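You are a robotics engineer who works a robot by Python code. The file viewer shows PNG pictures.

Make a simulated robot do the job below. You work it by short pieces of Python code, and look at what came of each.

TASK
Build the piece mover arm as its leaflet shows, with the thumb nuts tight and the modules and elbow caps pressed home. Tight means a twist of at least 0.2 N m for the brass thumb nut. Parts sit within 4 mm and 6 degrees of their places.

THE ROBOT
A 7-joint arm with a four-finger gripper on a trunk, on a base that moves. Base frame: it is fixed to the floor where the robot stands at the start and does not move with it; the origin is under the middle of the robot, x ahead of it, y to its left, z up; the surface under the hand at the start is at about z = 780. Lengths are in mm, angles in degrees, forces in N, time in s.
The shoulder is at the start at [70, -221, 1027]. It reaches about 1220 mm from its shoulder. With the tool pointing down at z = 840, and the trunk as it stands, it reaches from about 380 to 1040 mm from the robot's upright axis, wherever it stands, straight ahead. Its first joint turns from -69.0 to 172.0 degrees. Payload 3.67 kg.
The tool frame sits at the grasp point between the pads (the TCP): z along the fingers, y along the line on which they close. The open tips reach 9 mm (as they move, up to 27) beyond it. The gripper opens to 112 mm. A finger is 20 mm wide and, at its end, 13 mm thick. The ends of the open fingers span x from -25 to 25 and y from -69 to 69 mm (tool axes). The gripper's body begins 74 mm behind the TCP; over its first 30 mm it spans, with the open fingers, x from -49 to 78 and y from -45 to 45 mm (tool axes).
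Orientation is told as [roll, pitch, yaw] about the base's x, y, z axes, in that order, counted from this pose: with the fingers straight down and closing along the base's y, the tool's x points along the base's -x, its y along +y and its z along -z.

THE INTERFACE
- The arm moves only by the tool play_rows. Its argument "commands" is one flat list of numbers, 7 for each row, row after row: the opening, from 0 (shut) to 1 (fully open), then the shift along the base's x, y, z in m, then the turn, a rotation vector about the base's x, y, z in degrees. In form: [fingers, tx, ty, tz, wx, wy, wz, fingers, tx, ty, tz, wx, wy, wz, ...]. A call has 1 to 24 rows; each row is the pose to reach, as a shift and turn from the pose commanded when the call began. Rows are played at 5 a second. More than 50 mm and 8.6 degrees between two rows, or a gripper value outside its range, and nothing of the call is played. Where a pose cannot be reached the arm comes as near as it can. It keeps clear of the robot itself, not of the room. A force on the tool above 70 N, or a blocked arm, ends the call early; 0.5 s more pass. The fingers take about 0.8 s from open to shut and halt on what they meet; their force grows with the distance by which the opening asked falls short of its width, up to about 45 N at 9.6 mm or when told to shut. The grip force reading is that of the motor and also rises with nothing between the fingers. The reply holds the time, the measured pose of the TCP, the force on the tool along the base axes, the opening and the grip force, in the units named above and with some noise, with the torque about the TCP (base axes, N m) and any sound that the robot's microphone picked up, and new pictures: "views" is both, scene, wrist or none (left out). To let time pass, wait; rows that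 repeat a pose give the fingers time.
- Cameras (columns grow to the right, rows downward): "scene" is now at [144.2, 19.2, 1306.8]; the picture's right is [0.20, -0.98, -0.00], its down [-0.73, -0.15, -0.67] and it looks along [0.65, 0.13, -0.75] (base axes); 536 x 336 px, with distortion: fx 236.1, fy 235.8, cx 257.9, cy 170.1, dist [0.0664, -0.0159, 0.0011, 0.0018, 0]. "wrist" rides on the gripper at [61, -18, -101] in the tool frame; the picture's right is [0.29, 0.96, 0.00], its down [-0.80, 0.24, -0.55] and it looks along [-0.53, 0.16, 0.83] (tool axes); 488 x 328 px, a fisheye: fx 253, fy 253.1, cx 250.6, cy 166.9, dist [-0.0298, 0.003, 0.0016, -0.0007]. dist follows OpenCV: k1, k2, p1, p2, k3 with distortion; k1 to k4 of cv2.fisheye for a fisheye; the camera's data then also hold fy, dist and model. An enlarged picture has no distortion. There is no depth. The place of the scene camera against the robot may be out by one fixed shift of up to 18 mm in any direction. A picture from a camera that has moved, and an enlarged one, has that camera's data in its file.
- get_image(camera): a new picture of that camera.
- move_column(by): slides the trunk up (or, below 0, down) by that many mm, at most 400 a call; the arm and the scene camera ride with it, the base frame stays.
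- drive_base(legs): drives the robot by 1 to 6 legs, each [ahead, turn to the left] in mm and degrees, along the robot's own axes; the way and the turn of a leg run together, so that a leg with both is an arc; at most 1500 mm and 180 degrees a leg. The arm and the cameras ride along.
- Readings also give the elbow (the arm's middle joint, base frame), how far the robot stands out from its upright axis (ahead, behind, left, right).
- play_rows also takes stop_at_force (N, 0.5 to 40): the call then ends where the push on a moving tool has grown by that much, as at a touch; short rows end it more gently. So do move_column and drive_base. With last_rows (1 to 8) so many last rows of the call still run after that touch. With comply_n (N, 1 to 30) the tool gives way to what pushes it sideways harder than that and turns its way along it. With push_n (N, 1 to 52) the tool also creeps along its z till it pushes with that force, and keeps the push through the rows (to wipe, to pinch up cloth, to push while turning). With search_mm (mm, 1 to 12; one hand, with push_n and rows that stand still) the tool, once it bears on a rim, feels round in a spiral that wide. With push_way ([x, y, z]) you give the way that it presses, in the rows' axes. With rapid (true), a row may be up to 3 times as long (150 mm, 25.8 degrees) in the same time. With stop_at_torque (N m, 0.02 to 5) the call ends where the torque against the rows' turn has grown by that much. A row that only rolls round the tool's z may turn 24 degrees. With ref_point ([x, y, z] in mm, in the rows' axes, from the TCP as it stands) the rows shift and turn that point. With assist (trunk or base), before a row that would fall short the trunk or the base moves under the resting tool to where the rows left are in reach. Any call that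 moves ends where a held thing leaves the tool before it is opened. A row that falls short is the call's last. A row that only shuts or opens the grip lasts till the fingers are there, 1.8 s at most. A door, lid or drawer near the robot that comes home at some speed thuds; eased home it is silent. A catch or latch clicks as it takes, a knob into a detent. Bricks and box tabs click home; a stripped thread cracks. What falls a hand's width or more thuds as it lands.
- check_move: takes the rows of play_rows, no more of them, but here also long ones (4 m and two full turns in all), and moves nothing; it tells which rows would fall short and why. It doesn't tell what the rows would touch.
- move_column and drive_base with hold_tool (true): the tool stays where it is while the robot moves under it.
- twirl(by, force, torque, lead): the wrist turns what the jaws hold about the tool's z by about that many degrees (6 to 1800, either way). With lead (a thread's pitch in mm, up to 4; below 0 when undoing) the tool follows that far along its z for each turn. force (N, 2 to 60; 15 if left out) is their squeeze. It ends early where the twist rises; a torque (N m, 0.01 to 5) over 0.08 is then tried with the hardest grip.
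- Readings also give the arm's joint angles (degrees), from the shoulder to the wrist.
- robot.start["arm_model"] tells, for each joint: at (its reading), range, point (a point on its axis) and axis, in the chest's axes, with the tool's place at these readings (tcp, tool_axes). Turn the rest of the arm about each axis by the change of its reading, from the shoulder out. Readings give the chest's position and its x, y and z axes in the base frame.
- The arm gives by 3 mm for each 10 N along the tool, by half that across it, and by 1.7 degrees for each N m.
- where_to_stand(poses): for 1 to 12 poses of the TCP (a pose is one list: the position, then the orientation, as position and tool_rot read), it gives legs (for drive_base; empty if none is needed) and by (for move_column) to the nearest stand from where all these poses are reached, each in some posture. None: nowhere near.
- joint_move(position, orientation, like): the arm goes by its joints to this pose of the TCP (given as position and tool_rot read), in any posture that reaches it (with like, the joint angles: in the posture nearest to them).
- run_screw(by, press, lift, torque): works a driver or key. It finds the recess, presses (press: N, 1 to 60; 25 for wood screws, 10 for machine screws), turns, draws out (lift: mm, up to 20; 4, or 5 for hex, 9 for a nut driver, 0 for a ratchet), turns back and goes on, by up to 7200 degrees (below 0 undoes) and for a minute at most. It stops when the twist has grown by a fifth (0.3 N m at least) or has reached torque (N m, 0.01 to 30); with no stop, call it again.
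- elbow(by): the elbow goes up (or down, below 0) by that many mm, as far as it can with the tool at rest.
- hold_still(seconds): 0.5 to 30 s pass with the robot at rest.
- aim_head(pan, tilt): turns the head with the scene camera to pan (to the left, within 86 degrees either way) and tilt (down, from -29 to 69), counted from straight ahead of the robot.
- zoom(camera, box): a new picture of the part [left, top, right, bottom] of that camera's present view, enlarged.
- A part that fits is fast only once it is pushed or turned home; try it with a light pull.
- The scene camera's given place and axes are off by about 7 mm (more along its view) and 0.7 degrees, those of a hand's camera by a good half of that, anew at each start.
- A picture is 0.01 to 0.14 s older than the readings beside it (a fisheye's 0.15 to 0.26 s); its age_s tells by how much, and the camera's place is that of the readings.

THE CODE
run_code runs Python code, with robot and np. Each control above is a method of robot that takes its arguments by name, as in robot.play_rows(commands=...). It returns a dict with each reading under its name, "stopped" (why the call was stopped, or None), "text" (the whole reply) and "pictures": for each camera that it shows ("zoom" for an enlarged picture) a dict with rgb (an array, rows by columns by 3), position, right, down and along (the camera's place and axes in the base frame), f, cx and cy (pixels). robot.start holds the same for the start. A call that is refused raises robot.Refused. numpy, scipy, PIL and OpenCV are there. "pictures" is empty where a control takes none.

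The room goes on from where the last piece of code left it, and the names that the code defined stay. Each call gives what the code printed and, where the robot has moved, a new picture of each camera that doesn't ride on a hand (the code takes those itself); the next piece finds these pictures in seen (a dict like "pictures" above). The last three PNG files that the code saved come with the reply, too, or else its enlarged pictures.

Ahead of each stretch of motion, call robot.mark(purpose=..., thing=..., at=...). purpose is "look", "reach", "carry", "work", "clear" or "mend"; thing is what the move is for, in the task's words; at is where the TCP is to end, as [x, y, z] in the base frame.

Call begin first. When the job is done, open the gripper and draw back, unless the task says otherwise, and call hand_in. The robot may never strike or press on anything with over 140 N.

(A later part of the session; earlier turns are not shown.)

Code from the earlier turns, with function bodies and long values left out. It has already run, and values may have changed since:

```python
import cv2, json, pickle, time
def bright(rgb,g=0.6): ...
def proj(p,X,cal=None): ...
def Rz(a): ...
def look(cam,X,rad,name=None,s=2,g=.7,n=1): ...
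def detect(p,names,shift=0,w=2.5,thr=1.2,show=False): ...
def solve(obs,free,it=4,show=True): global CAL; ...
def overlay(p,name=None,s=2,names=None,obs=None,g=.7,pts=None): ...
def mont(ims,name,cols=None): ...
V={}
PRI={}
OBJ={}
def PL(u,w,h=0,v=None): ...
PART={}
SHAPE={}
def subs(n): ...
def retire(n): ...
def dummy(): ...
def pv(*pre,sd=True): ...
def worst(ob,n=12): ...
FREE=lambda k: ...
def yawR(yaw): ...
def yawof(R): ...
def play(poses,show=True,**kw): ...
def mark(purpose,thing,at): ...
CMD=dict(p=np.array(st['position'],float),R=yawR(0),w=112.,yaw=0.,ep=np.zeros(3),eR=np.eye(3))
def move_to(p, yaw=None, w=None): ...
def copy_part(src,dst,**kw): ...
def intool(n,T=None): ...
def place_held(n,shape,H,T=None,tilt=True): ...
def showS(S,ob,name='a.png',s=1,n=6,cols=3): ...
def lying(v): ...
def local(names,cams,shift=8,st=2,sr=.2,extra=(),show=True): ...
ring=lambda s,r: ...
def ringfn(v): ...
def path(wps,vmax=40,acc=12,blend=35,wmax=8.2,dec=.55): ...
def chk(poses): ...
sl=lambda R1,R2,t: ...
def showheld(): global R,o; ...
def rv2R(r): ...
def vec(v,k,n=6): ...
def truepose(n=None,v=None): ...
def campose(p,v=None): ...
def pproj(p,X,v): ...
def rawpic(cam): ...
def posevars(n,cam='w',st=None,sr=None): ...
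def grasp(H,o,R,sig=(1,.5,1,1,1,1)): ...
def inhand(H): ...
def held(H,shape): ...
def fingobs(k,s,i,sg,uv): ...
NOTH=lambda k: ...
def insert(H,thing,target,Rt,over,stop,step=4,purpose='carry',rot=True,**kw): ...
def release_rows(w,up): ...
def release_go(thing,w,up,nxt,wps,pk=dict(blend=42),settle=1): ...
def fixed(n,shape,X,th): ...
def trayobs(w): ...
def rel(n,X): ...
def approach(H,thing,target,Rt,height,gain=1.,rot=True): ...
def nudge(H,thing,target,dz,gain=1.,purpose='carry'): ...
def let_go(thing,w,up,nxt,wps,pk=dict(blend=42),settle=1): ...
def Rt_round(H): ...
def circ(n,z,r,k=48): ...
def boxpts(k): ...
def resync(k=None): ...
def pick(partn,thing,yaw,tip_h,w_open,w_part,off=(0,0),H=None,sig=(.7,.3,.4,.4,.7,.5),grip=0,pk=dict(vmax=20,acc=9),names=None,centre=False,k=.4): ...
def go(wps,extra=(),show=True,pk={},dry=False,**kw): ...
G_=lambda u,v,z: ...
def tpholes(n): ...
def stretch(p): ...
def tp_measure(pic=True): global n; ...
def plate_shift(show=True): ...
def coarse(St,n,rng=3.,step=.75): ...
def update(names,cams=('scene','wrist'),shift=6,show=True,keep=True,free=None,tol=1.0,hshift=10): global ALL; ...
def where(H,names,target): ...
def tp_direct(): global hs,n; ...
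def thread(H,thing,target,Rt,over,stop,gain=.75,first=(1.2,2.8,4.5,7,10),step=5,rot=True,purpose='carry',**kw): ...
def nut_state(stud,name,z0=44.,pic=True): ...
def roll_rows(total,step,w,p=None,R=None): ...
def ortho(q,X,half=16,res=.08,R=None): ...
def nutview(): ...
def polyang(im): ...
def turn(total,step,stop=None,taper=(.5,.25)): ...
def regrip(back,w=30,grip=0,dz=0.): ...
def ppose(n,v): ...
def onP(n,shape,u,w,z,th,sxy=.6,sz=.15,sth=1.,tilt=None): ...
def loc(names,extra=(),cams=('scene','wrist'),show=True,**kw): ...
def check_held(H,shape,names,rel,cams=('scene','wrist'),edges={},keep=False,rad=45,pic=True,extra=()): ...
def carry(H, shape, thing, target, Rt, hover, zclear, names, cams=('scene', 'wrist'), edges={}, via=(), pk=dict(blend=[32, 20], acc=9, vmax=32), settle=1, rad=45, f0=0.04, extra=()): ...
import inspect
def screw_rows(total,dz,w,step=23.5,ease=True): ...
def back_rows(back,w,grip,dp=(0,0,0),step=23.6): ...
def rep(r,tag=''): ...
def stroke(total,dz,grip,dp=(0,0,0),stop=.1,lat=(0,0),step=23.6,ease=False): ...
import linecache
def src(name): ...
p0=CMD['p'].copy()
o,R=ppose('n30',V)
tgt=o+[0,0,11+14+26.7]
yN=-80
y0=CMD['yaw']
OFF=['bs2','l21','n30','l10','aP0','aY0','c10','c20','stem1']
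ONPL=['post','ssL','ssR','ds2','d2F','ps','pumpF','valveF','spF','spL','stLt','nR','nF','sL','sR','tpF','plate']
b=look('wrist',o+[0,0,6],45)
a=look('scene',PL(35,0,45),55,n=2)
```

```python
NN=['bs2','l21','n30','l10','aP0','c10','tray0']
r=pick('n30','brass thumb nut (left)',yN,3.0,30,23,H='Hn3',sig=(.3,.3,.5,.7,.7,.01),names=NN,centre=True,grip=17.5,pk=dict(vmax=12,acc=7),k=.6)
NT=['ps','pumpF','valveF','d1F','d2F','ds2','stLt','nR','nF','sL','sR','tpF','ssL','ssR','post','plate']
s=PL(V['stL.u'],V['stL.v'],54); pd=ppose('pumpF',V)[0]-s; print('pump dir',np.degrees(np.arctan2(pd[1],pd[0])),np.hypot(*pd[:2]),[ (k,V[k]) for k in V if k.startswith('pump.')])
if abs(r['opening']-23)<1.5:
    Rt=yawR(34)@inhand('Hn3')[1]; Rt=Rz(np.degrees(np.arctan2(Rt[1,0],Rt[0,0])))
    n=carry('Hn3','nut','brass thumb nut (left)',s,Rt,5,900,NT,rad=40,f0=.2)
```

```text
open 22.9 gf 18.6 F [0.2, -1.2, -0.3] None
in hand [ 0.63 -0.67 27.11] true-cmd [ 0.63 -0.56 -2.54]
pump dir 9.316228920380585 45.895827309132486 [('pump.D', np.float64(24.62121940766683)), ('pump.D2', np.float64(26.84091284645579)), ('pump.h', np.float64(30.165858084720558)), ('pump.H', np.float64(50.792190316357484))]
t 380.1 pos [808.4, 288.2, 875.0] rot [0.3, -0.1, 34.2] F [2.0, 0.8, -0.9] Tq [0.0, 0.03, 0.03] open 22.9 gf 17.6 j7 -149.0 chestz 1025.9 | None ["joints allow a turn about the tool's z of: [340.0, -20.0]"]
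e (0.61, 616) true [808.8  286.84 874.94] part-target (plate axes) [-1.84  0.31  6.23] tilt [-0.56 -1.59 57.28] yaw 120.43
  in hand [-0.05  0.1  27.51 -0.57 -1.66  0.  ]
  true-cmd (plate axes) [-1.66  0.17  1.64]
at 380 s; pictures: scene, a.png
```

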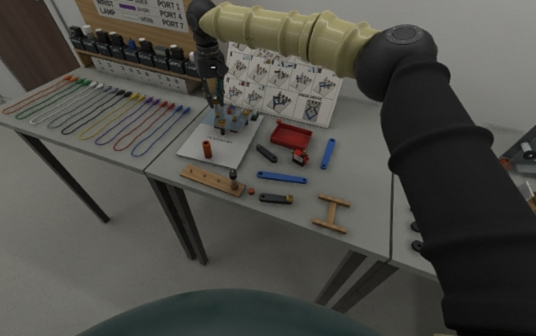

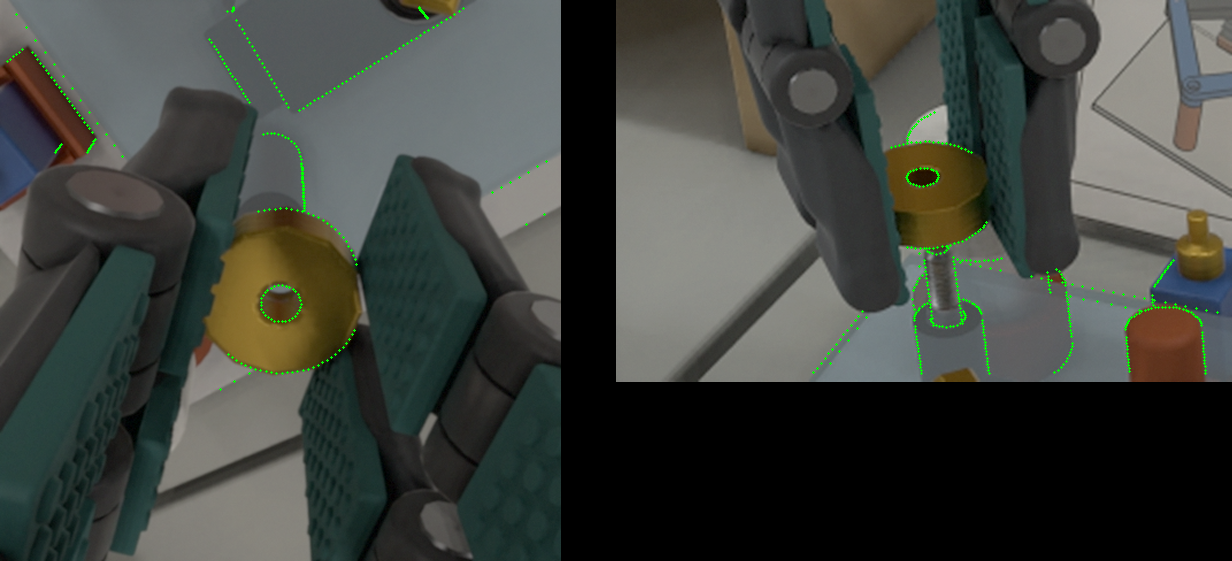

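```python
sT=PL(V['stL.u'],V['stL.v'],44.9)
r=thread('Hn3','brass thumb nut (left)',sT,Rt,1.5,4,gain=.75,first=(1.5,3.2,5,7,9.5,12),step=2.5,rot=False)
check_held('Hn3','nut',[k for k in NT if k!='stLt'],sT,rad=45)
```

```text
t 382.3 pos [810.5, 286.3, 861.0] rot [0.4, -0.1, 34.2] F [-1.8, 1.6, -1.9] Tq [0.06, 0.02, 0.0] open 22.9 gf 18.1 j7 -149.1 chestz 1025.9 | stopped in row 8: the force on the tool changed by as much as was asked; the commanded pose now lies on the row's line, as far along as the tool got ["joints allow a turn about the tool's z of: [340.0, -20.0]", "stopped in row 8: the force on the tool changed by as much as was asked; the commanded pose now lies on the row's line, as far along as the tool got"]
e (0.64, 594) true [810.33 286.48 859.86] part-target (plate axes) [-0.25  0.07  0.41] tilt [ 0.22  0.39 57.3 ] yaw 120.57
  in hand [-0.    0.   27.35  0.47  0.27  0.  ]
at 382 s; pictures: scene, a.png
```

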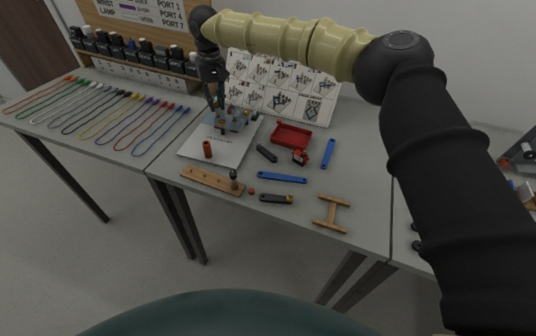

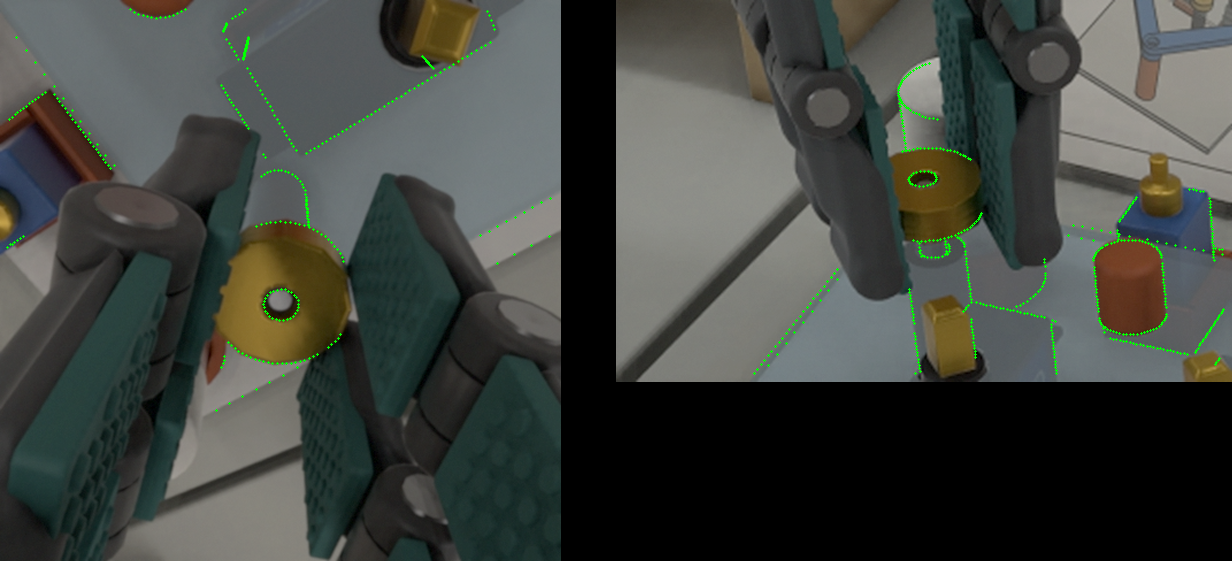

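```python
mark('work','brass thumb nut (left)',CMD['p']-[0,0,1])
YC=9.3; AMP=28
def Ry(y): return yawR(y)
pN=CMD['p'].copy(); print(pN,CMD['yaw'],yawof(CMD['R']))
y0=yawof(CMD['R']); y1=YC-AMP
rows=[(pN+[0,0,-1.0*a],Ry(y0+(y1-y0)*a),17.5) for a in(.42,.84,1)]
r=play(rows,show=False,stop_at_torque=.12); rep(r,'fwd'); CMD['yaw']=y1; TOT=[y0-y1]
check_held('Hn3','nut',[k for k in NT if k!='stLt'],sT,rad=45)
```

```text
[811.61 286.61 860.73] 34.0 34.0824878835963
fwd t 383.2 pos [810.5, 286.4, 860.8] F [-1.1, 1.3, -0.3] Tq [0.23, 0.03, 0.03] open 22.9 j7 -96.8 elbz 1126.2 None []
e (0.68, 289) true [809.65 288.72 859.59] part-target (plate axes) [-1.5   1.98  1.02] tilt [ 0.7  -0.33 57.29] yaw 67.32
  in hand [ 0.42 -0.27 26.48 -0.15  0.74 -0.  ]
at 383 s; pictures: scene, a.png
```

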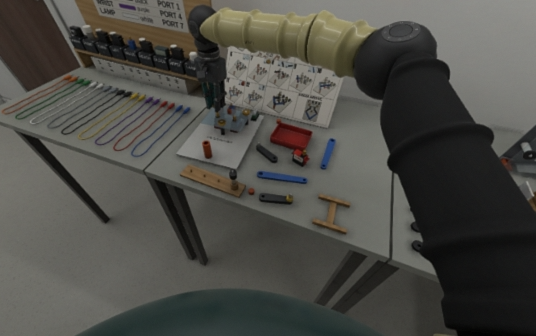

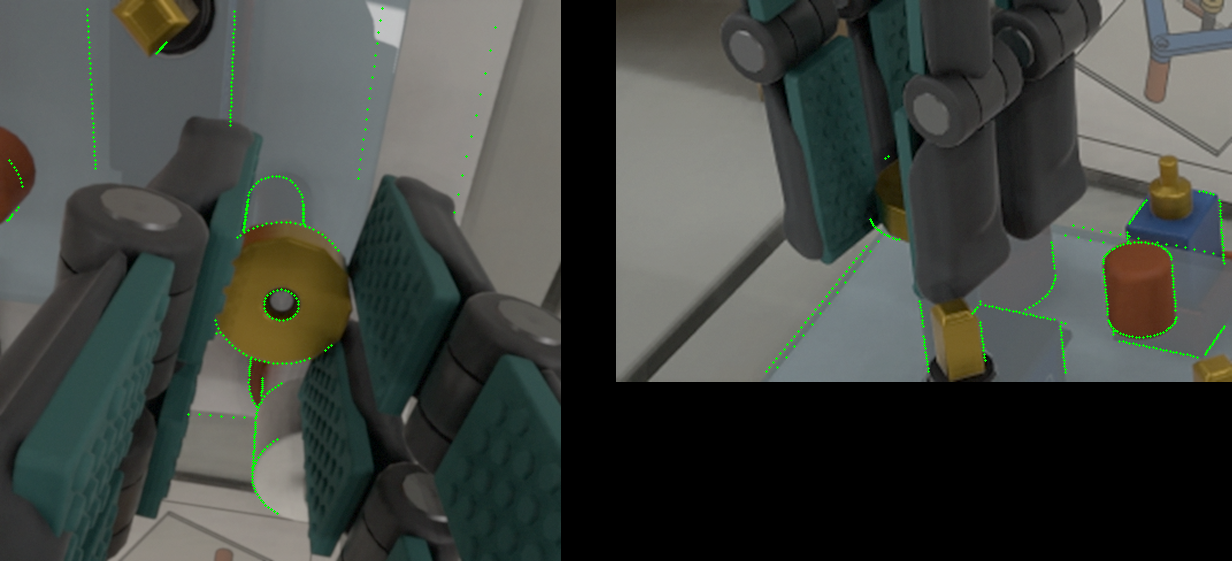

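```python
pN=CMD['p']+[-.4,0,0]; yA,yB=YC+AMP,YC-AMP
def prof(a,b): return [a+(b-a)*f for f in(23.7/56,47.4/56,1)]
def cyc_back(w=28.5): return [(pN,Ry(yB),w)]+[(pN,Ry(y),w) for y in prof(yB,yA)]
def cyc_fwd(g,dz=-.15): return [(pN,Ry(yA),g)]+[(pN+[0,0,dz*(yA-y)/56],Ry(y),g) for y in prof(yA,yB)]
r=play(cyc_back(),show=False); rep(r,'back'); CMD['yaw']=yA
nut_state('stL','nL',45.)
```

```text
back t 384.8 pos [810.6, 287.6, 861.0] F [0.2, -1.1, -0.3] Tq [-0.01, 0.0, -0.01] open 29.0 j7 -152.0 elbz 1107.1 None []
nut [ 0.01 -0.06 45.08] sd z 0.09 tips [-0.49  0.47 45.43] yaw 37.19709093743221 (0.65, 499)
at 385 s; pictures: scene, a.png
```

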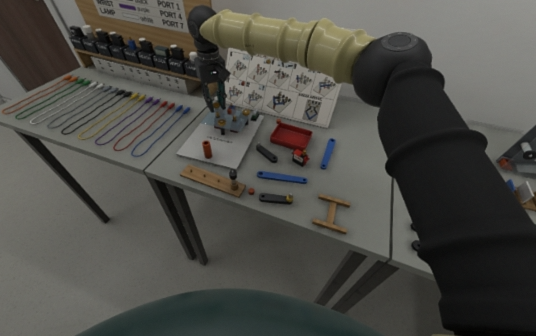

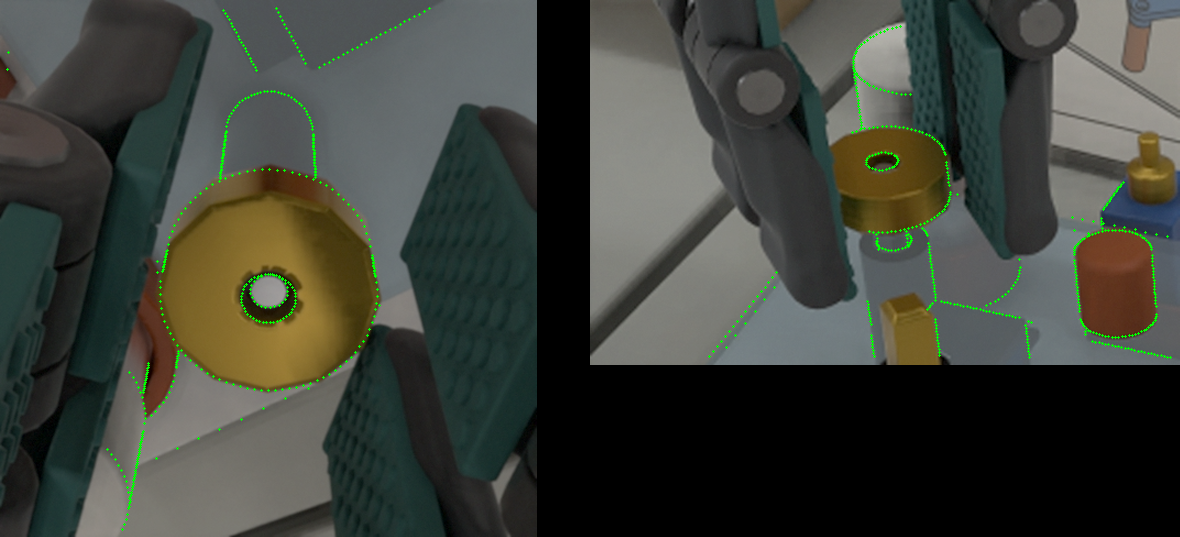

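```python
def cycles(k,g=17.5):
    global pN
    rows=[]
    for i in range(k): rows+=cyc_fwd(g); pN=pN+[0,0,-.02]; rows+=cyc_back()
    r=play(rows,show=False); TOT[0]+=56*k; rep(r,'total %.0f'%TOT[0]); return r
for j in range(2):
    r=cycles(3)
    if r['stopped']: break
nut_state('stL','nL',44.2)
```

```text
total 221 t 392.1 pos [809.3, 285.9, 859.1] F [-0.1, 0.0, -0.2] Tq [-0.01, 0.0, -0.01] open 28.1 j7 -152.5 elbz 1126.6 None []
total 389 t 399.5 pos [809.5, 287.1, 859.4] F [0.1, -0.2, -0.1] Tq [0.0, 0.03, 0.03] open 28.8 j7 -152.6 elbz 1121.7 None []
nut [-1.02 -0.14 44.52] sd z 0.10 tips [-2.22  0.29 44.01] yaw 36.98564089600576 (0.81, 228)
at 399 s; pictures: scene, a.png
```

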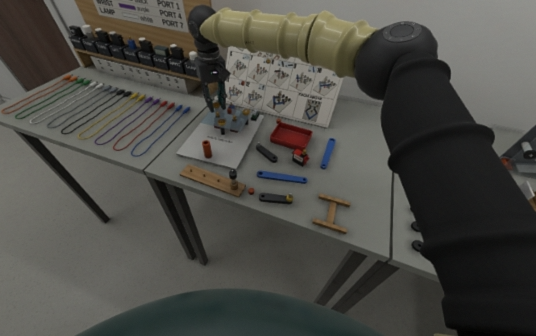

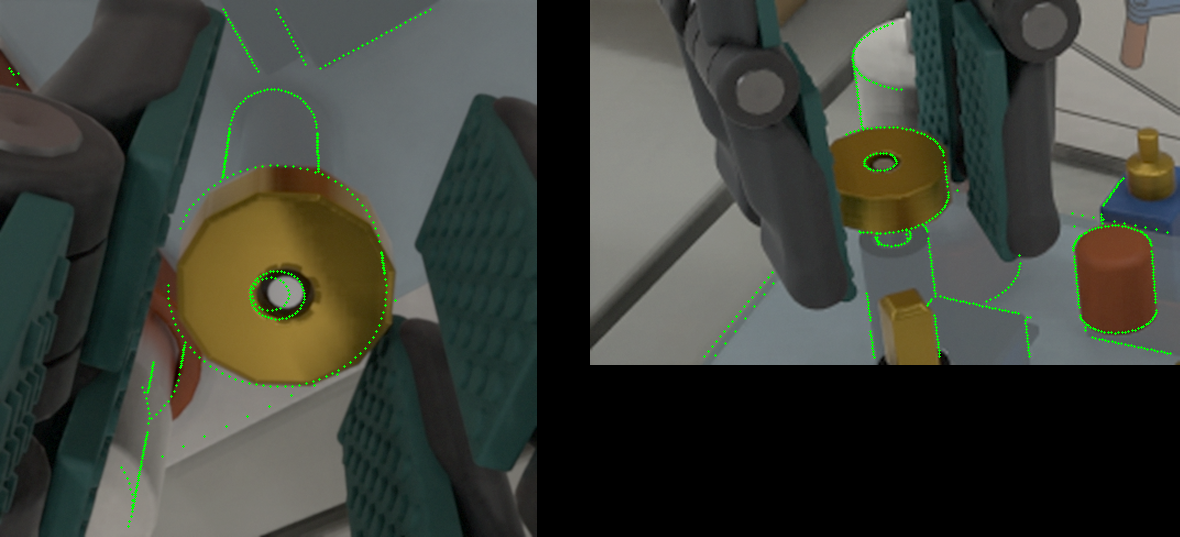

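```python
nut_state('stL','nL',44.2); plate_shift()
```

```text
nut [-1.07  0.01 44.56] sd z 0.10 tips [-2.2   0.28 44.13] yaw 36.919522496412576 (0.82, 273)
plate shift {'px': np.float64(0.13), 'py': np.float64(-0.57), 'pth': np.float64(-0.22)} e 0.12038684004099735
at 399 s; pictures: a.png
```

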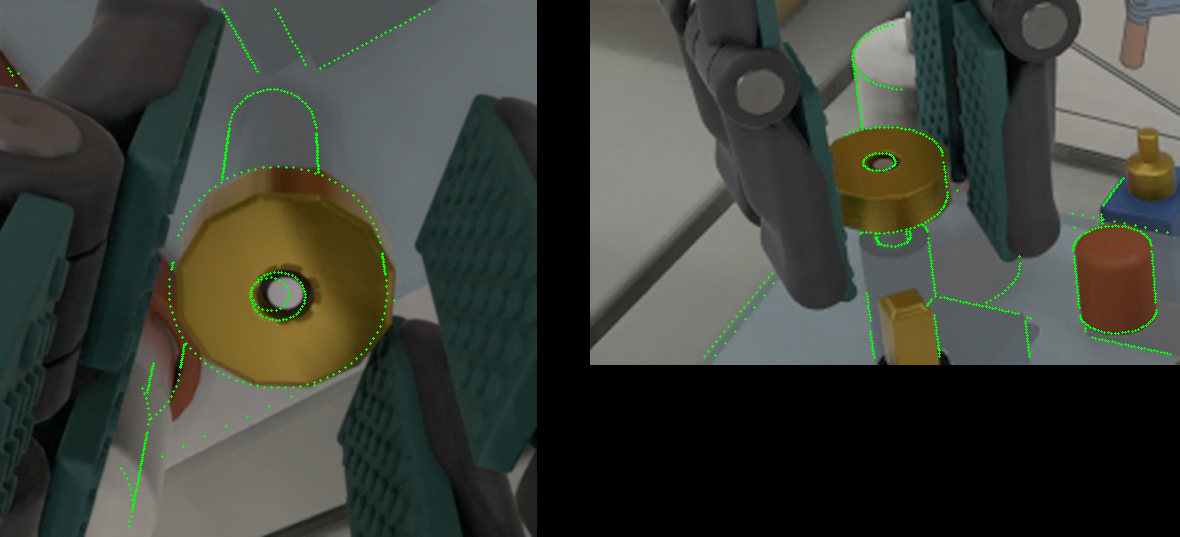

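```python
def plate_upd():
    d=plate_shift()
    for k in d: V[k]+=d[k]
plate_upd()
for j in range(3):
    r=cycles(3)
    if r['stopped']: break
plate_upd(); nut_state('stL','nL',42.8)
```

```text
plate shift {'px': np.float64(0.12), 'py': np.float64(-0.58), 'pth': np.float64(-0.23)} e 0.11894404230199113
total 557 t 406.9 pos [810.1, 285.5, 861.1] F [-0.7, 0.7, 0.2] Tq [-0.02, 0.02, -0.01] open 28.2 j7 -152.1 elbz 1108.4 None []
total 725 t 414.5 pos [811.3, 286.1, 859.7] F [1.0, -0.2, -0.2] Tq [0.02, 0.01, -0.02] open 28.2 j7 -152.0 elbz 1113.3 None []
total 893 t 421.9 pos [809.7, 286.0, 860.2] F [0.8, 1.2, 0.0] Tq [-0.03, -0.01, 0.0] open 28.2 j7 -152.3 elbz 1107.8 None []
plate shift {'px': np.float64(-0.01), 'py': np.float64(-0.41), 'pth': np.float64(-0.12)} e 0.1127042186481597
nut [-0.94  0.64 43.35] sd z 0.10 tips [-0.79  0.48 44.84] yaw 37.288845141238966 (0.73, 315)
at 422 s; pictures: scene, a.png
```

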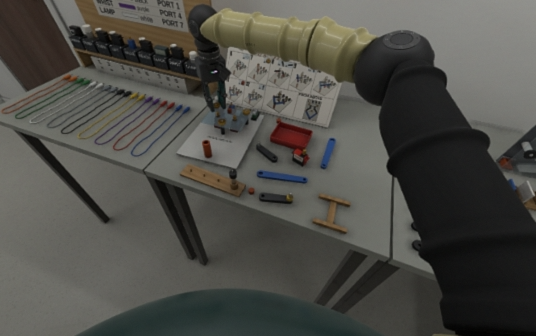

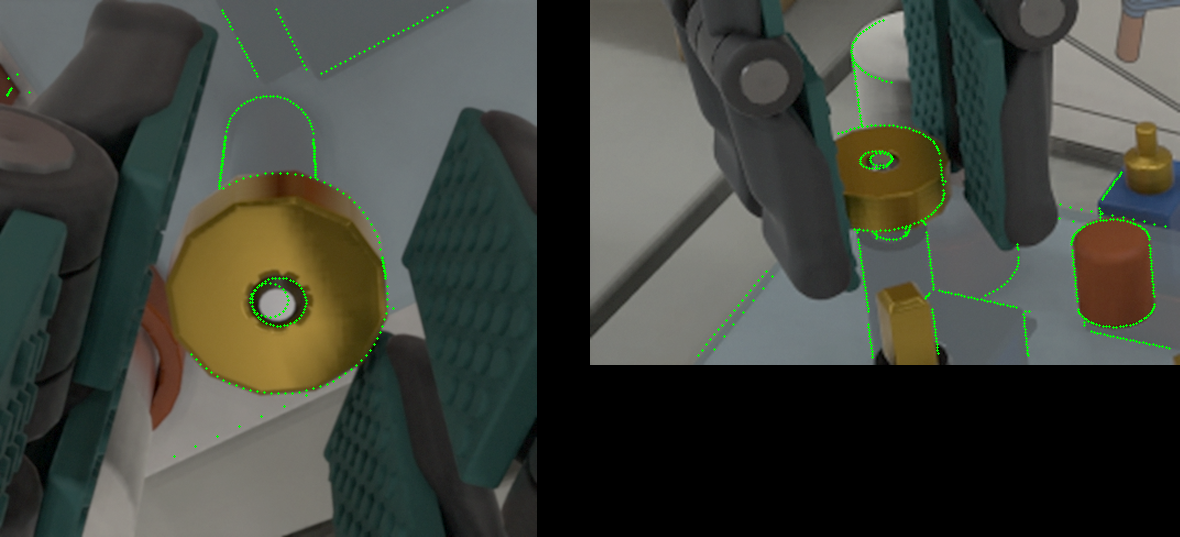

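```python
pN=pN+[.1,-.5,0]
for j in range(2):
    r=cycles(3)
    if r['stopped']: break
def hard():
    rows=[(pN,Ry(yA),0)]+[(pN+[0,0,-.1*f],Ry(yA-56*f),0) for f in(.3,.62,.87,1)]
    r=play(rows,show=False); TOT[0]+=56; rep(r,'hard total %.0f'%TOT[0]); CMD['yaw']=yB; return r
r=hard(); plate_upd(); dummy()
```

```text
total 1061 t 429.2 pos [810.6, 285.5, 859.7] F [0.1, -0.2, -0.1] Tq [-0.03, 0.0, 0.01] open 28.4 j7 -152.0 elbz 1111.2 None []
total 1229 t 436.8 pos [810.0, 284.9, 859.1] F [-0.8, -0.4, 0.2] Tq [0.03, -0.01, -0.02] open 28.4 j7 -152.4 elbz 1120.7 None []
hard total 1285 t 438.4 pos [811.3, 284.7, 858.8] F [1.6, 0.3, 1.2] Tq [0.04, 0.01, 0.03] open 23.2 j7 -97.5 elbz 1138.4 None []
plate shift {'px': np.float64(-0.0), 'py': np.float64(0.03), 'pth': np.float64(0.01)} e 0.134335015508116
at 438 s; pictures: scene, z.png
```

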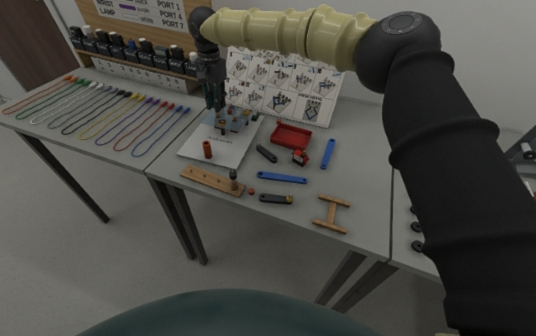

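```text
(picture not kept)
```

```python
def hard(slow=False):
    F=(.33,.66,.9,1) if not slow else (.14,.32,.5,.66,.8,.9,.96,1)
    rows=cyc_back()+[(pN,Ry(yA),0)]+[(pN+[0,0,-.1*f],Ry(yA-56*f),0) for f in F]
    r=play(rows,show=False); TOT[0]+=56; rep(r,'hard total %.0f'%TOT[0]); CMD['yaw']=yB; return r
for j in range(7):
    r=hard(slow=TOT[0]>1440)
    if r['stopped'] or abs(r['wrist_torque'][2])>=.27: break
plate_upd(); dummy()
```

```text
hard total 1341 t 441.4 pos [811.7, 286.3, 859.8] F [2.7, 1.2, 0.7] Tq [-0.09, -0.01, 0.02] open 22.8 j7 -96.3 elbz 1120.1 None []
hard total 1397 t 444.5 pos [812.1, 285.9, 859.7] F [2.7, -1.2, 0.2] Tq [0.01, -0.02, 0.03] open 22.8 j7 -96.0 elbz 1105.6 None []
hard total 1453 t 447.5 pos [811.3, 285.9, 858.6] F [3.2, 0.9, 0.0] Tq [0.02, -0.01, 0.02] open 22.9 j7 -96.2 elbz 1105.6 None []
hard total 1509 t 451.2 pos [810.5, 286.1, 860.0] F [3.4, 2.2, 1.0] Tq [-0.06, -0.01, 0.1] open 22.9 j7 -96.2 elbz 1104.5 None []
hard total 1565 t 455.2 pos [810.2, 286.0, 859.6] F [3.1, -2.0, -1.3] Tq [-0.01, 0.01, 0.19] open 22.9 j7 -96.4 elbz 1103.7 None []
hard total 1621 t 459.4 pos [809.7, 286.0, 859.2] F [-0.3, -0.6, -0.3] Tq [0.02, 0.02, 0.14] open 23.6 j7 -96.4 elbz 1104.1 None []
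hard total 1677 t 463.9 pos [809.8, 286.3, 859.6] F [0.9, 2.9, 4.0] Tq [-0.02, -0.04, 0.2] open 22.9 j7 -96.6 elbz 1106.1 None []
plate shift {'px': np.float64(-0.15), 'py': np.float64(-0.23), 'pth': np.float64(-0.04)} e 0.13978658966634272
at 464 s; pictures: scene, z.png
```

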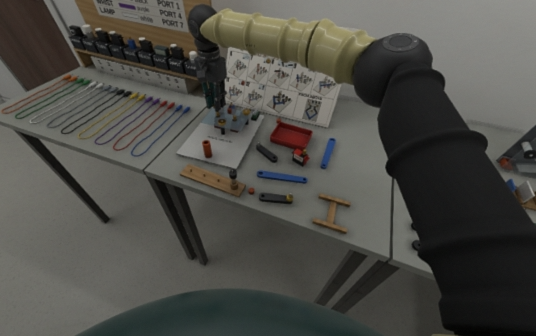

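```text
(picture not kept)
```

```python
r=play(cyc_back()+[(pN,Ry(yA),0)],show=False); rep(r,'regrip'); CMD['yaw']=yA
loc([k for k in NT],show=False); im0=nutview(); a0=polyang(im0)
r=turn(55,5,stop=.45); TOT[0]+=55
loc([k for k in NT],show=False); im1=nutview(); a1=polyang(im1); print(a0,a1)
from PIL import Image
Image.fromarray(np.hstack([np.asarray(im0),np.asarray(im1)]).astype(np.uint8)).save('a.png')
```

```text
regrip t 466.3 pos [811.3, 285.5, 859.2] F [0.3, 1.4, 1.3] Tq [-0.01, -0.02, 0.04] open 23.5 j7 -151.6 elbz 1094.3 None []
turned 2.9 Tz -0.11 F [-0.1, 0.7, 0.2] open 22.9 j7 -148.9 stopped in row 3: the torque grew by the amount asked; the commanded pose is now the measured one []
(np.float64(-3.806063634129224), np.float64(2.816585106654447)) (np.float64(-2.469111932209978), np.float64(1.599943896566511))
at 467 s; pictures: scene, a.png
```

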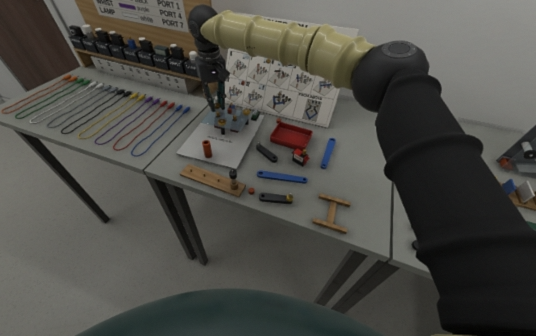

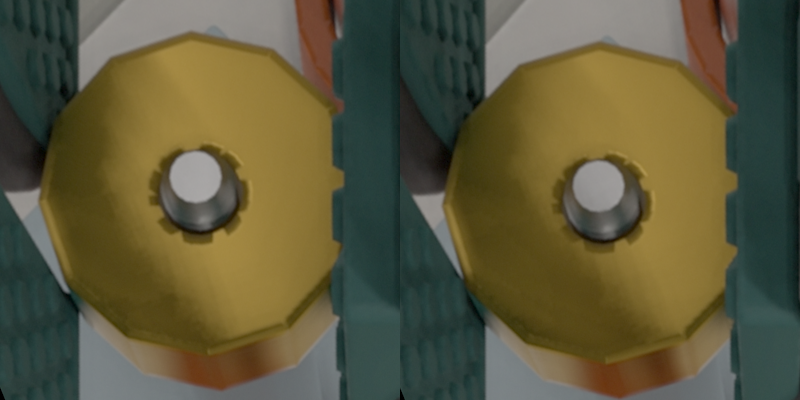

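```python
a=look('wrist',PL(28.8,30.4,49),14,n=3); b=look('scene',PL(28.8,30.4,49),14,n=3); c=look('scene',PL(28.2,-30,49),14,n=3)
mont([overlay(q,None,1.0,names=[]) for q in(a,b,c) if q is not None],'a.png')
z1=robot.zoom(camera='scene',box=[222,72,292,118]); z2=robot.zoom(camera='scene',box=[280,78,346,128])
Image.fromarray(np.vstack([cv2.resize(np.asarray(bright(z['pictures']['zoom']['rgb'],.75)).astype(np.uint8),None,fx=2,fy=2,interpolation=cv2.INTER_CUBIC)[:, :880] for z in(z1,z2)])).save('b.png')
```

```text
at 467 s; pictures: a.png, b.png
```

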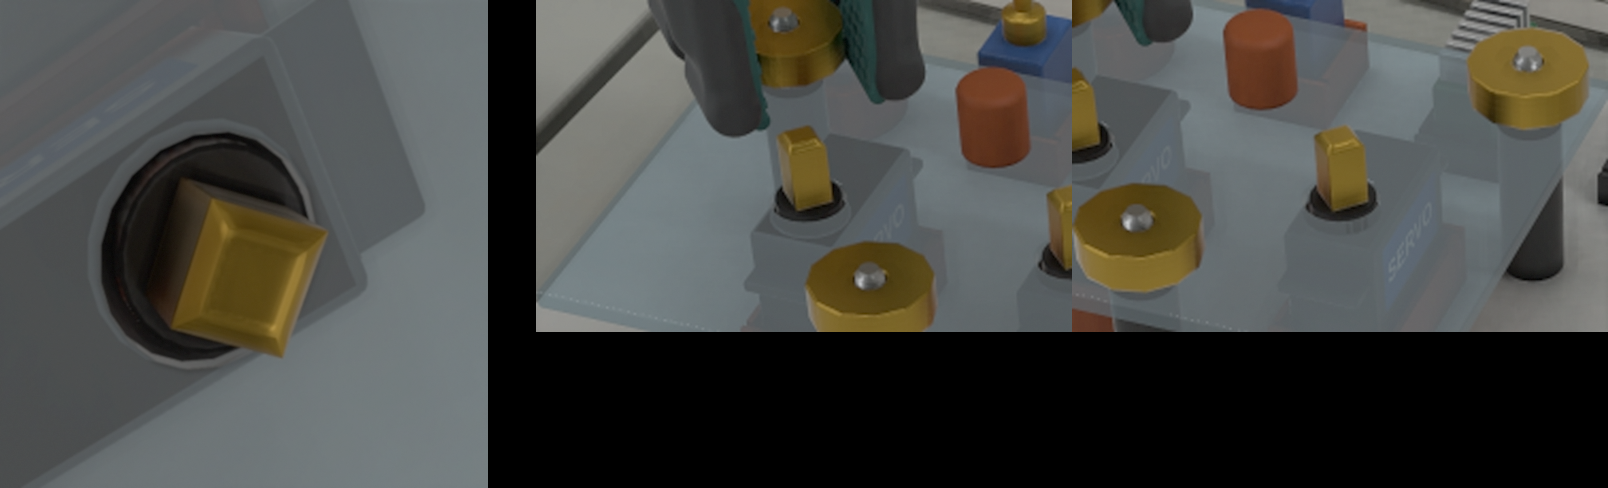

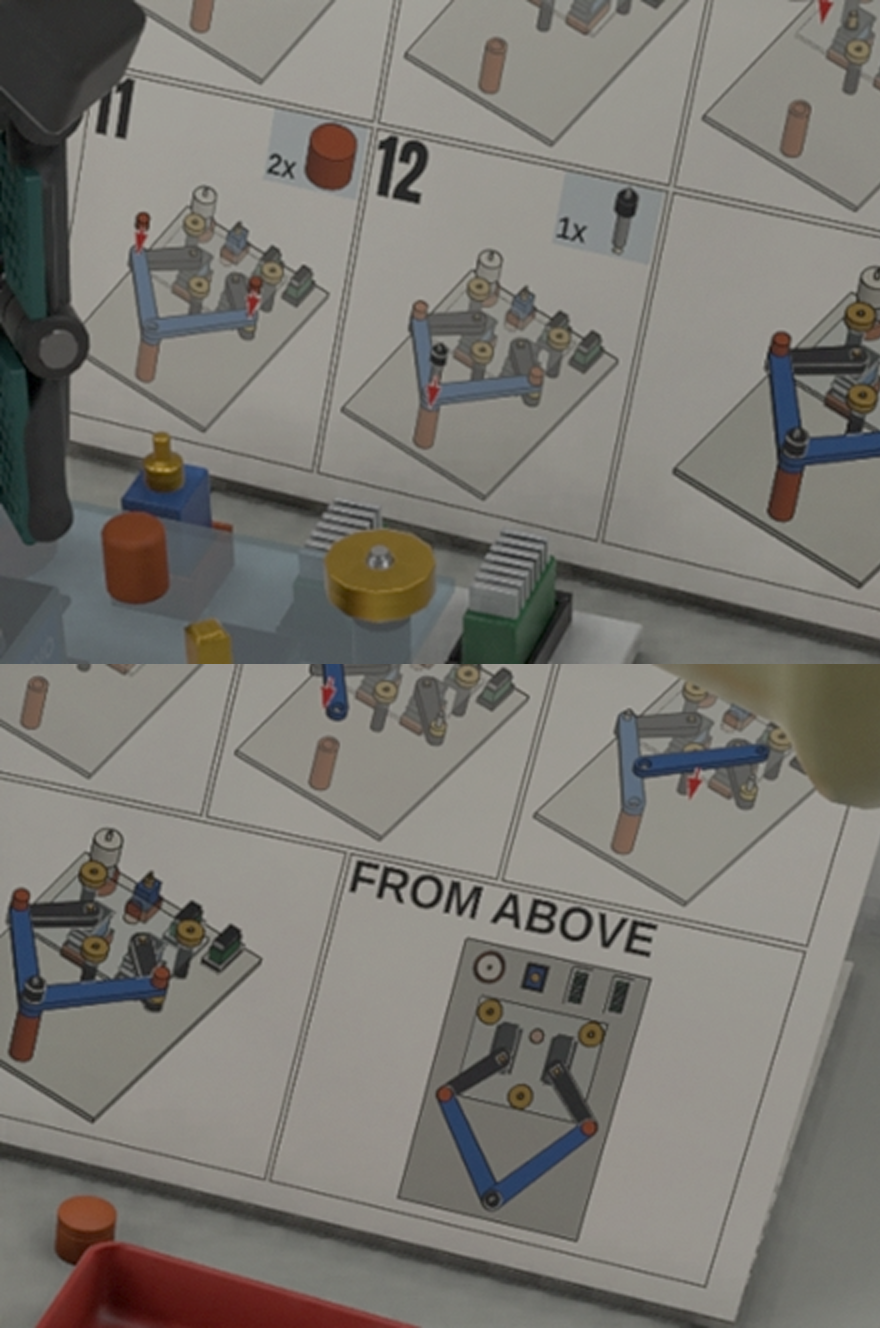

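```python
print([ (k,OBJ[k]['edges']) for k in OBJ if k.startswith('sL:') or k.startswith('tpF:')])
for k in('sL:s','sR:s'): OBJ[k]['live']=False
V.update({'sh.s':7.9,'sh.z':53.5,'sh.t':5.2,'sh.H':56.}); PRI.update({'sh.s':(7.9,.3),'sh.z':(53.5,1.5),'sh.t':(5.2,1),'sh.H':(56,1.5)})
SHAPE['shaft']=[('b','box',(0,0,41),('sh.s','sh.s',lambda v:v['sh.z']-41),'vert top'),('t','box',(0,0,lambda v:v['sh.H']-.1),('sh.t','sh.t',.1),'top',False)]
onP('shL','shaft',28.8,30.4,0,45,.8,.01,2); onP('shR','shaft',28.2,-30,0,45,.8,.01,2)
retire('nL'); onP('nL','nut',V['stL.u'],V['stL.v'],41.2,0,.2,.3)
NT=['ps','pumpF','valveF','d1F','d2F','ds2','nR','nF','nL','sL','sR','shL','shR','tpF','ssL','ssR','post','plate']
print([FREE(k) for k in('sh.s','shL.x','shL.th','shL.z')])
S,ob=loc(NT+OFF[:2]+OFF[3:],['sh.','shL.','shR.','px','py','pth']); pv('sh','px','py','pth'); worst(ob,4)
a=look('wrist',PL(28.8,30.4,49),14,n=3); b=look('scene',PL(28.8,30.4,49),14,n=3); c=look('scene',PL(28.2,-30,49),14,n=3)
mont([overlay(q,None,1.0) for q in(a,b,c) if q is not None],'a.png')
```

```text
[('sL:b', 'sil'), ('sL:t', 'sil ends'), ('sL:c', ''), ('sL:s', 'vert'), ('tpF:b', 'sil'), ('tpF:k', 'sil'), ('tpF:hL', ''), ('tpF:hR', ''), ('tpF:hF', '')]
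[True, True, True, True]
wrist e (0.66, 675) true [810.65 284.9  858.62] true-cmd [-0.64  0.44 -0.97]
px=732.24(0.07)  py=238.83(0.05)  pth=-6.91(0.02)  sh.s=7.85(0.03)  sh.z=55.75(0.13)  sh.t=4.82(0.04)  sh.H=56.93(0.13)  shL.x=28.72(0.03)  shL.y=30.24(0.04)  shL.th=45.27(0.50)  shL.z=0.00(0.01)  shR.x=28.19(0.21)  shR.y=-30.03(0.12)  shR.th=44.14(1.42)  shR.z=-0.00(0.01)
[('0.99', 'valveF:b', 'scene', 143, 17), ('0.97', 'nL:b', 'wrist', 143, 42), ('0.93', 'd1F:b', 'wrist', 143, 16), ('0.92', 'sL:s', 'wrist', 143, 24)]
at 467 s; pictures: a.png
```

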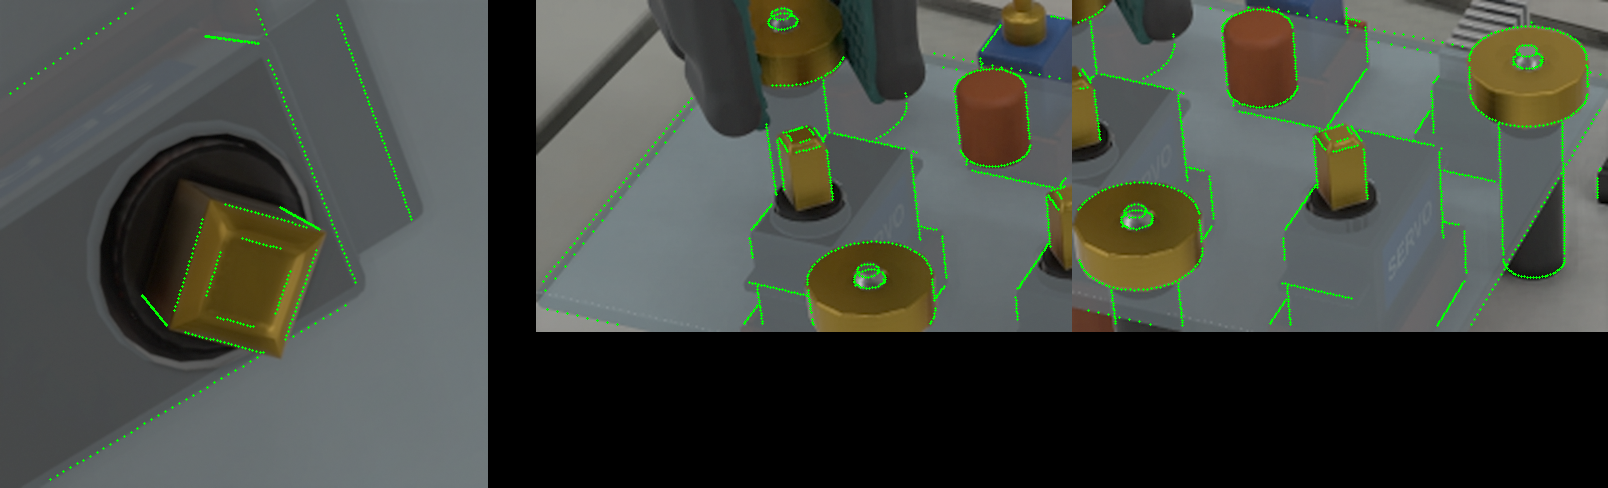

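```python
for k in('sL:s','sR:s'): OBJ[k]['edges']=''; OBJ[k]['live']=True
print(CMD['yaw'],yawof(CMD['R'])); CMD['yaw']=yawof(CMD['R'])
p0=CMD['p'].copy(); o,R=ppose('aY0',V); GO=14.; tgt=o+R@[GO,0,0]+[0,0,12+13+26.8]; yY=V['aY0.th']; y0=CMD['yaw']
r=let_go('brass thumb nut (left)',29,0,'upper arm with the yellow collar',[(p0+[0,0,20],y0-6,29),(p0+[-8,-6,44],y0-14,31),(np.r_[tgt[:2]+[10,6],893],yY+12,33),(tgt,yY,33)],pk=dict(blend=[10,20,30]))
NY=['aY0','c20','stem1','l10','aP0']
S,ob=loc(NY+['bs2','l21','c10']+NT,['px','py','pth','nL.','aY0.','pin.H2']); pv('px','py','pth','nL.','aY0','pin'); worst(ob,4)
b=look('wrist',o+R@[22,0,10],50); a=look('scene',PL(45,0,45),60,n=2)
mont([overlay(b,None,1.2),overlay(a,None,1.5)],'a.png')
```

```text
34.38021402406518 34.35407247923342
t 472.1 pos [500.5, 51.0, 830.5] rot [0.1, 0.0, -85.1] F [-0.2, 0.9, 1.0] Tq [0.01, 0.02, 0.06] open 32.7 gf 0.1 j7 2.8 chestz 1022.7 | None ["joints allow a turn about the tool's z of: [220.0, -170.0]"]
wrist e (0.35, 472) true [501.4   50.02 831.88] true-cmd [0.52 1.19 1.83]
px=732.26(0.08)  py=238.82(0.05)  pth=-6.90(0.02)  pin.D=7.88(0.03)  pin.H=26.00(9.91)  pin.H2=34.00(10.00)  aY0.x=497.57(7.69)  aY0.y=62.55(0.83)  aY0.th=-83.78(6.34)  nL.x=72.45(0.17)  nL.y=55.04(0.11)  nL.z=41.00(0.14)
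[('1.00', 'pumpF:h', 'scene', 145, 73), ('0.91', 'valveF:b', 'scene', 145, 17), ('0.78', 'nR:h', 'scene', 145, 7), ('0.72', 'bs2:b', 'scene', 145, 70)]
at 472 s; pictures: scene, a.png
```

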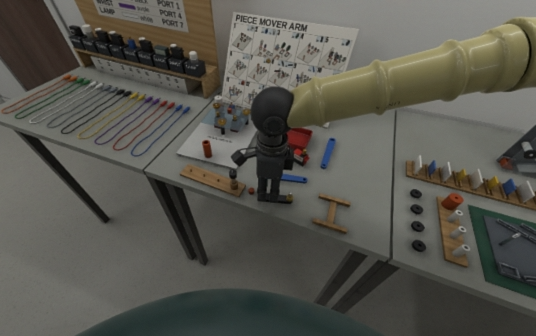

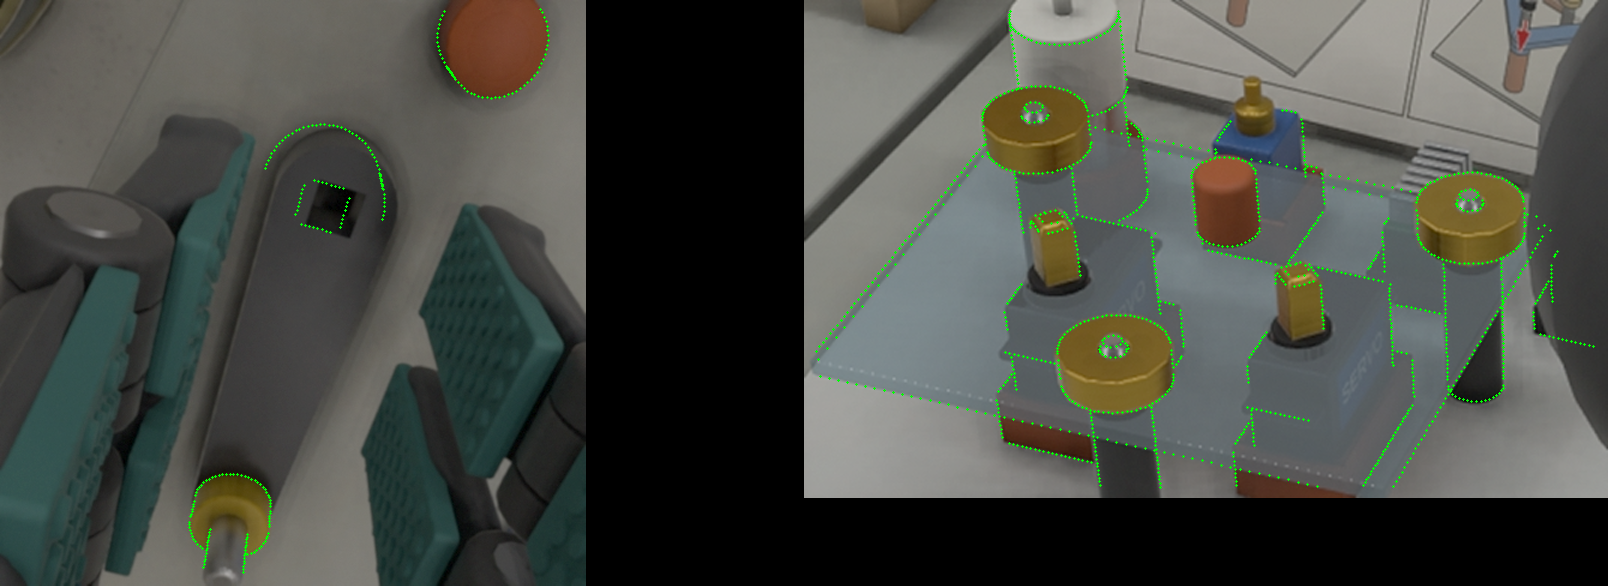

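```python
V.update({'aY0.x':499.83,'aY0.y':62.79,'aY0.th':-85.7}); PRI.update({'aY0.x':(499.83,.5),'aY0.y':(62.79,.5),'aY0.th':(-85.7,.4)})
S,ob=loc(NY+['bs2','l21','c10']+NT,[]); S,ob=loc(NY+['bs2','l21','c10']+NT,['aY0.']); pv('aY0'); worst(ob,4)
o,R=ppose('aY0',V)
b=look('wrist',o+R@[22,0,10],50); c=look('wrist',o+R@[70,0,25],22); a=look('scene',o+R@[60,0,15],30,n=2)
mont([overlay(b,None,1.2),overlay(c,None,1.2),overlay(a,None,1.)],'a.png')
```

```text
wrist e (0.35, 467) true [501.31  50.04 831.9 ] true-cmd [0.44 1.22 1.85]
wrist e (0.33, 468) true [501.34  50.04 831.88] true-cmd [0.47 1.21 1.83]
aY0.x=499.85(0.35)  aY0.y=62.77(0.05)  aY0.th=-85.68(0.29)
[('0.98', 'pumpF:h', 'scene', 145, 73), ('0.85', 'valveF:b', 'scene', 145, 17), ('0.81', 'bs2:b', 'scene', 145, 70), ('0.78', 'shR:t', 'scene', 145, 4)]
at 472 s; pictures: a.png
```

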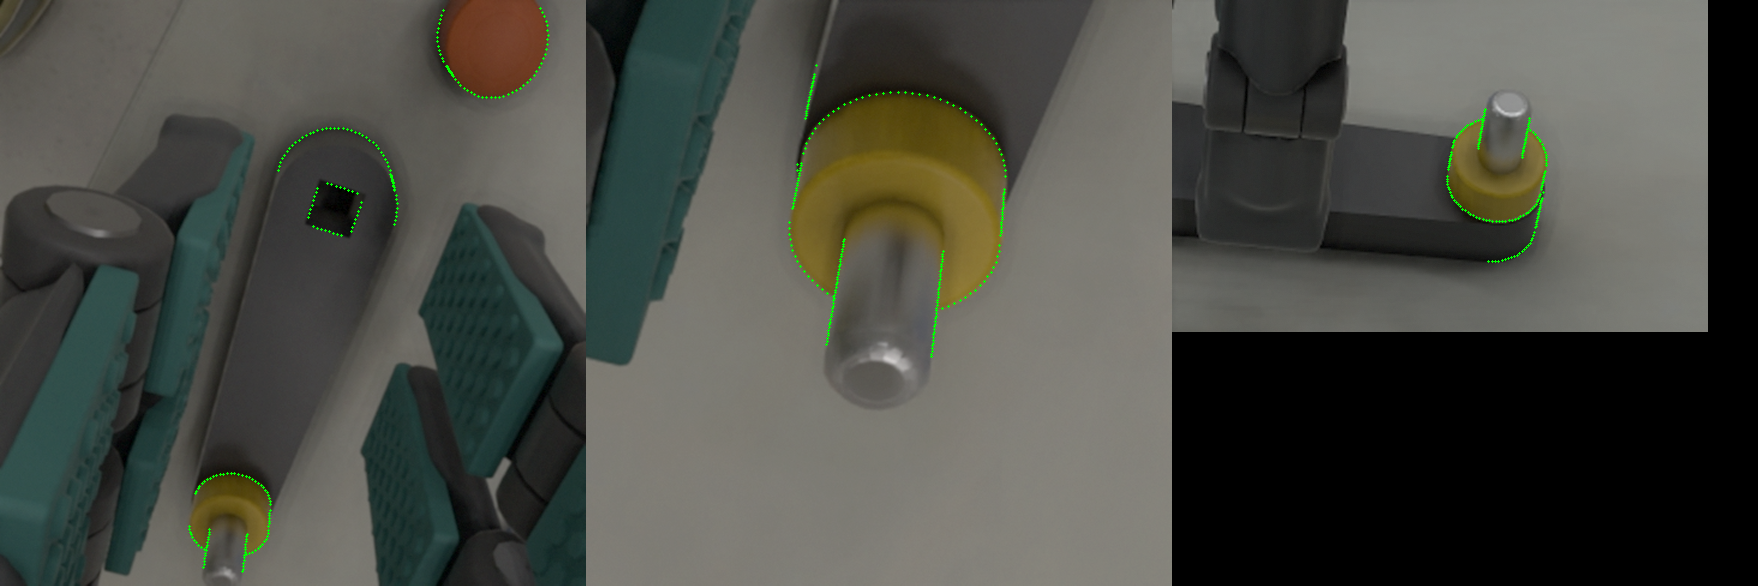

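```python
X=o+R@[V['aY.L'],0,0]
def zon(q,uv,X):
    zs=np.arange(10,70,.02); P=proj(q,X[None]+zs[:,None]*np.array([0,0,1.])); i=np.argmin(np.linalg.norm(P-uv,axis=1)); return zs[i],np.linalg.norm(P[i]-uv)
print('pin top',zon(a,np.array([1510-1172,104.]),X),zon(c,np.array([(878-586)/1.2,377/1.2]),X))
r=pick('aY0','upper arm with the yellow collar',yY,4.0,32,20.5,off=(GO,0),H='HaY',sig=(.5,.3,.5,.5,.5,.7),names=NY,grip=14,pk=dict(vmax=12,acc=7),k=.6)
V['pin.H2']=37.
sR_=PL(V['shR.x'],V['shR.y'],V['sh.H']); RtY=Rz(V['pth']-135)
if 17<r['opening']<23:
    n=carry('HaY','armY','upper arm with the yellow collar',sR_,RtY,5,897,NT,rad=50,f0=.06)
```

```text
pin top (np.float64(35.559999999999455), np.float64(0.9615278837076106)) (np.float64(35.49999999999946), np.float64(2.5995127915410756))
open 19.0 gf 20.2 F [-1.1, -0.1, 2.7] None
in hand [13.87  0.28 27.64] true-cmd [-0.33  0.1  -2.91]
t 478.3 pos [745.4, 196.0, 875.2] rot [0.1, 0.2, -141.6] F [-1.0, -0.1, -0.3] Tq [0.03, -0.06, -0.03] open 19.0 gf 20.4 j7 33.0 chestz 1025.5 | None ["joints allow a turn about the tool's z of: [160.0, -200.0]"]
e (0.57, 1131) true [745.62 195.66 876.14] part-target (plate axes) [-0.45 -2.01  3.95] tilt [-0.22 -0.51 57.3 ] yaw -134.51
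  in hand [13.    0.04 28.11  0.33  0.35 -0.26]
  true-cmd (plate axes) [ 0.07 -1.42 -0.61]
at 478 s; pictures: scene, a.png
```

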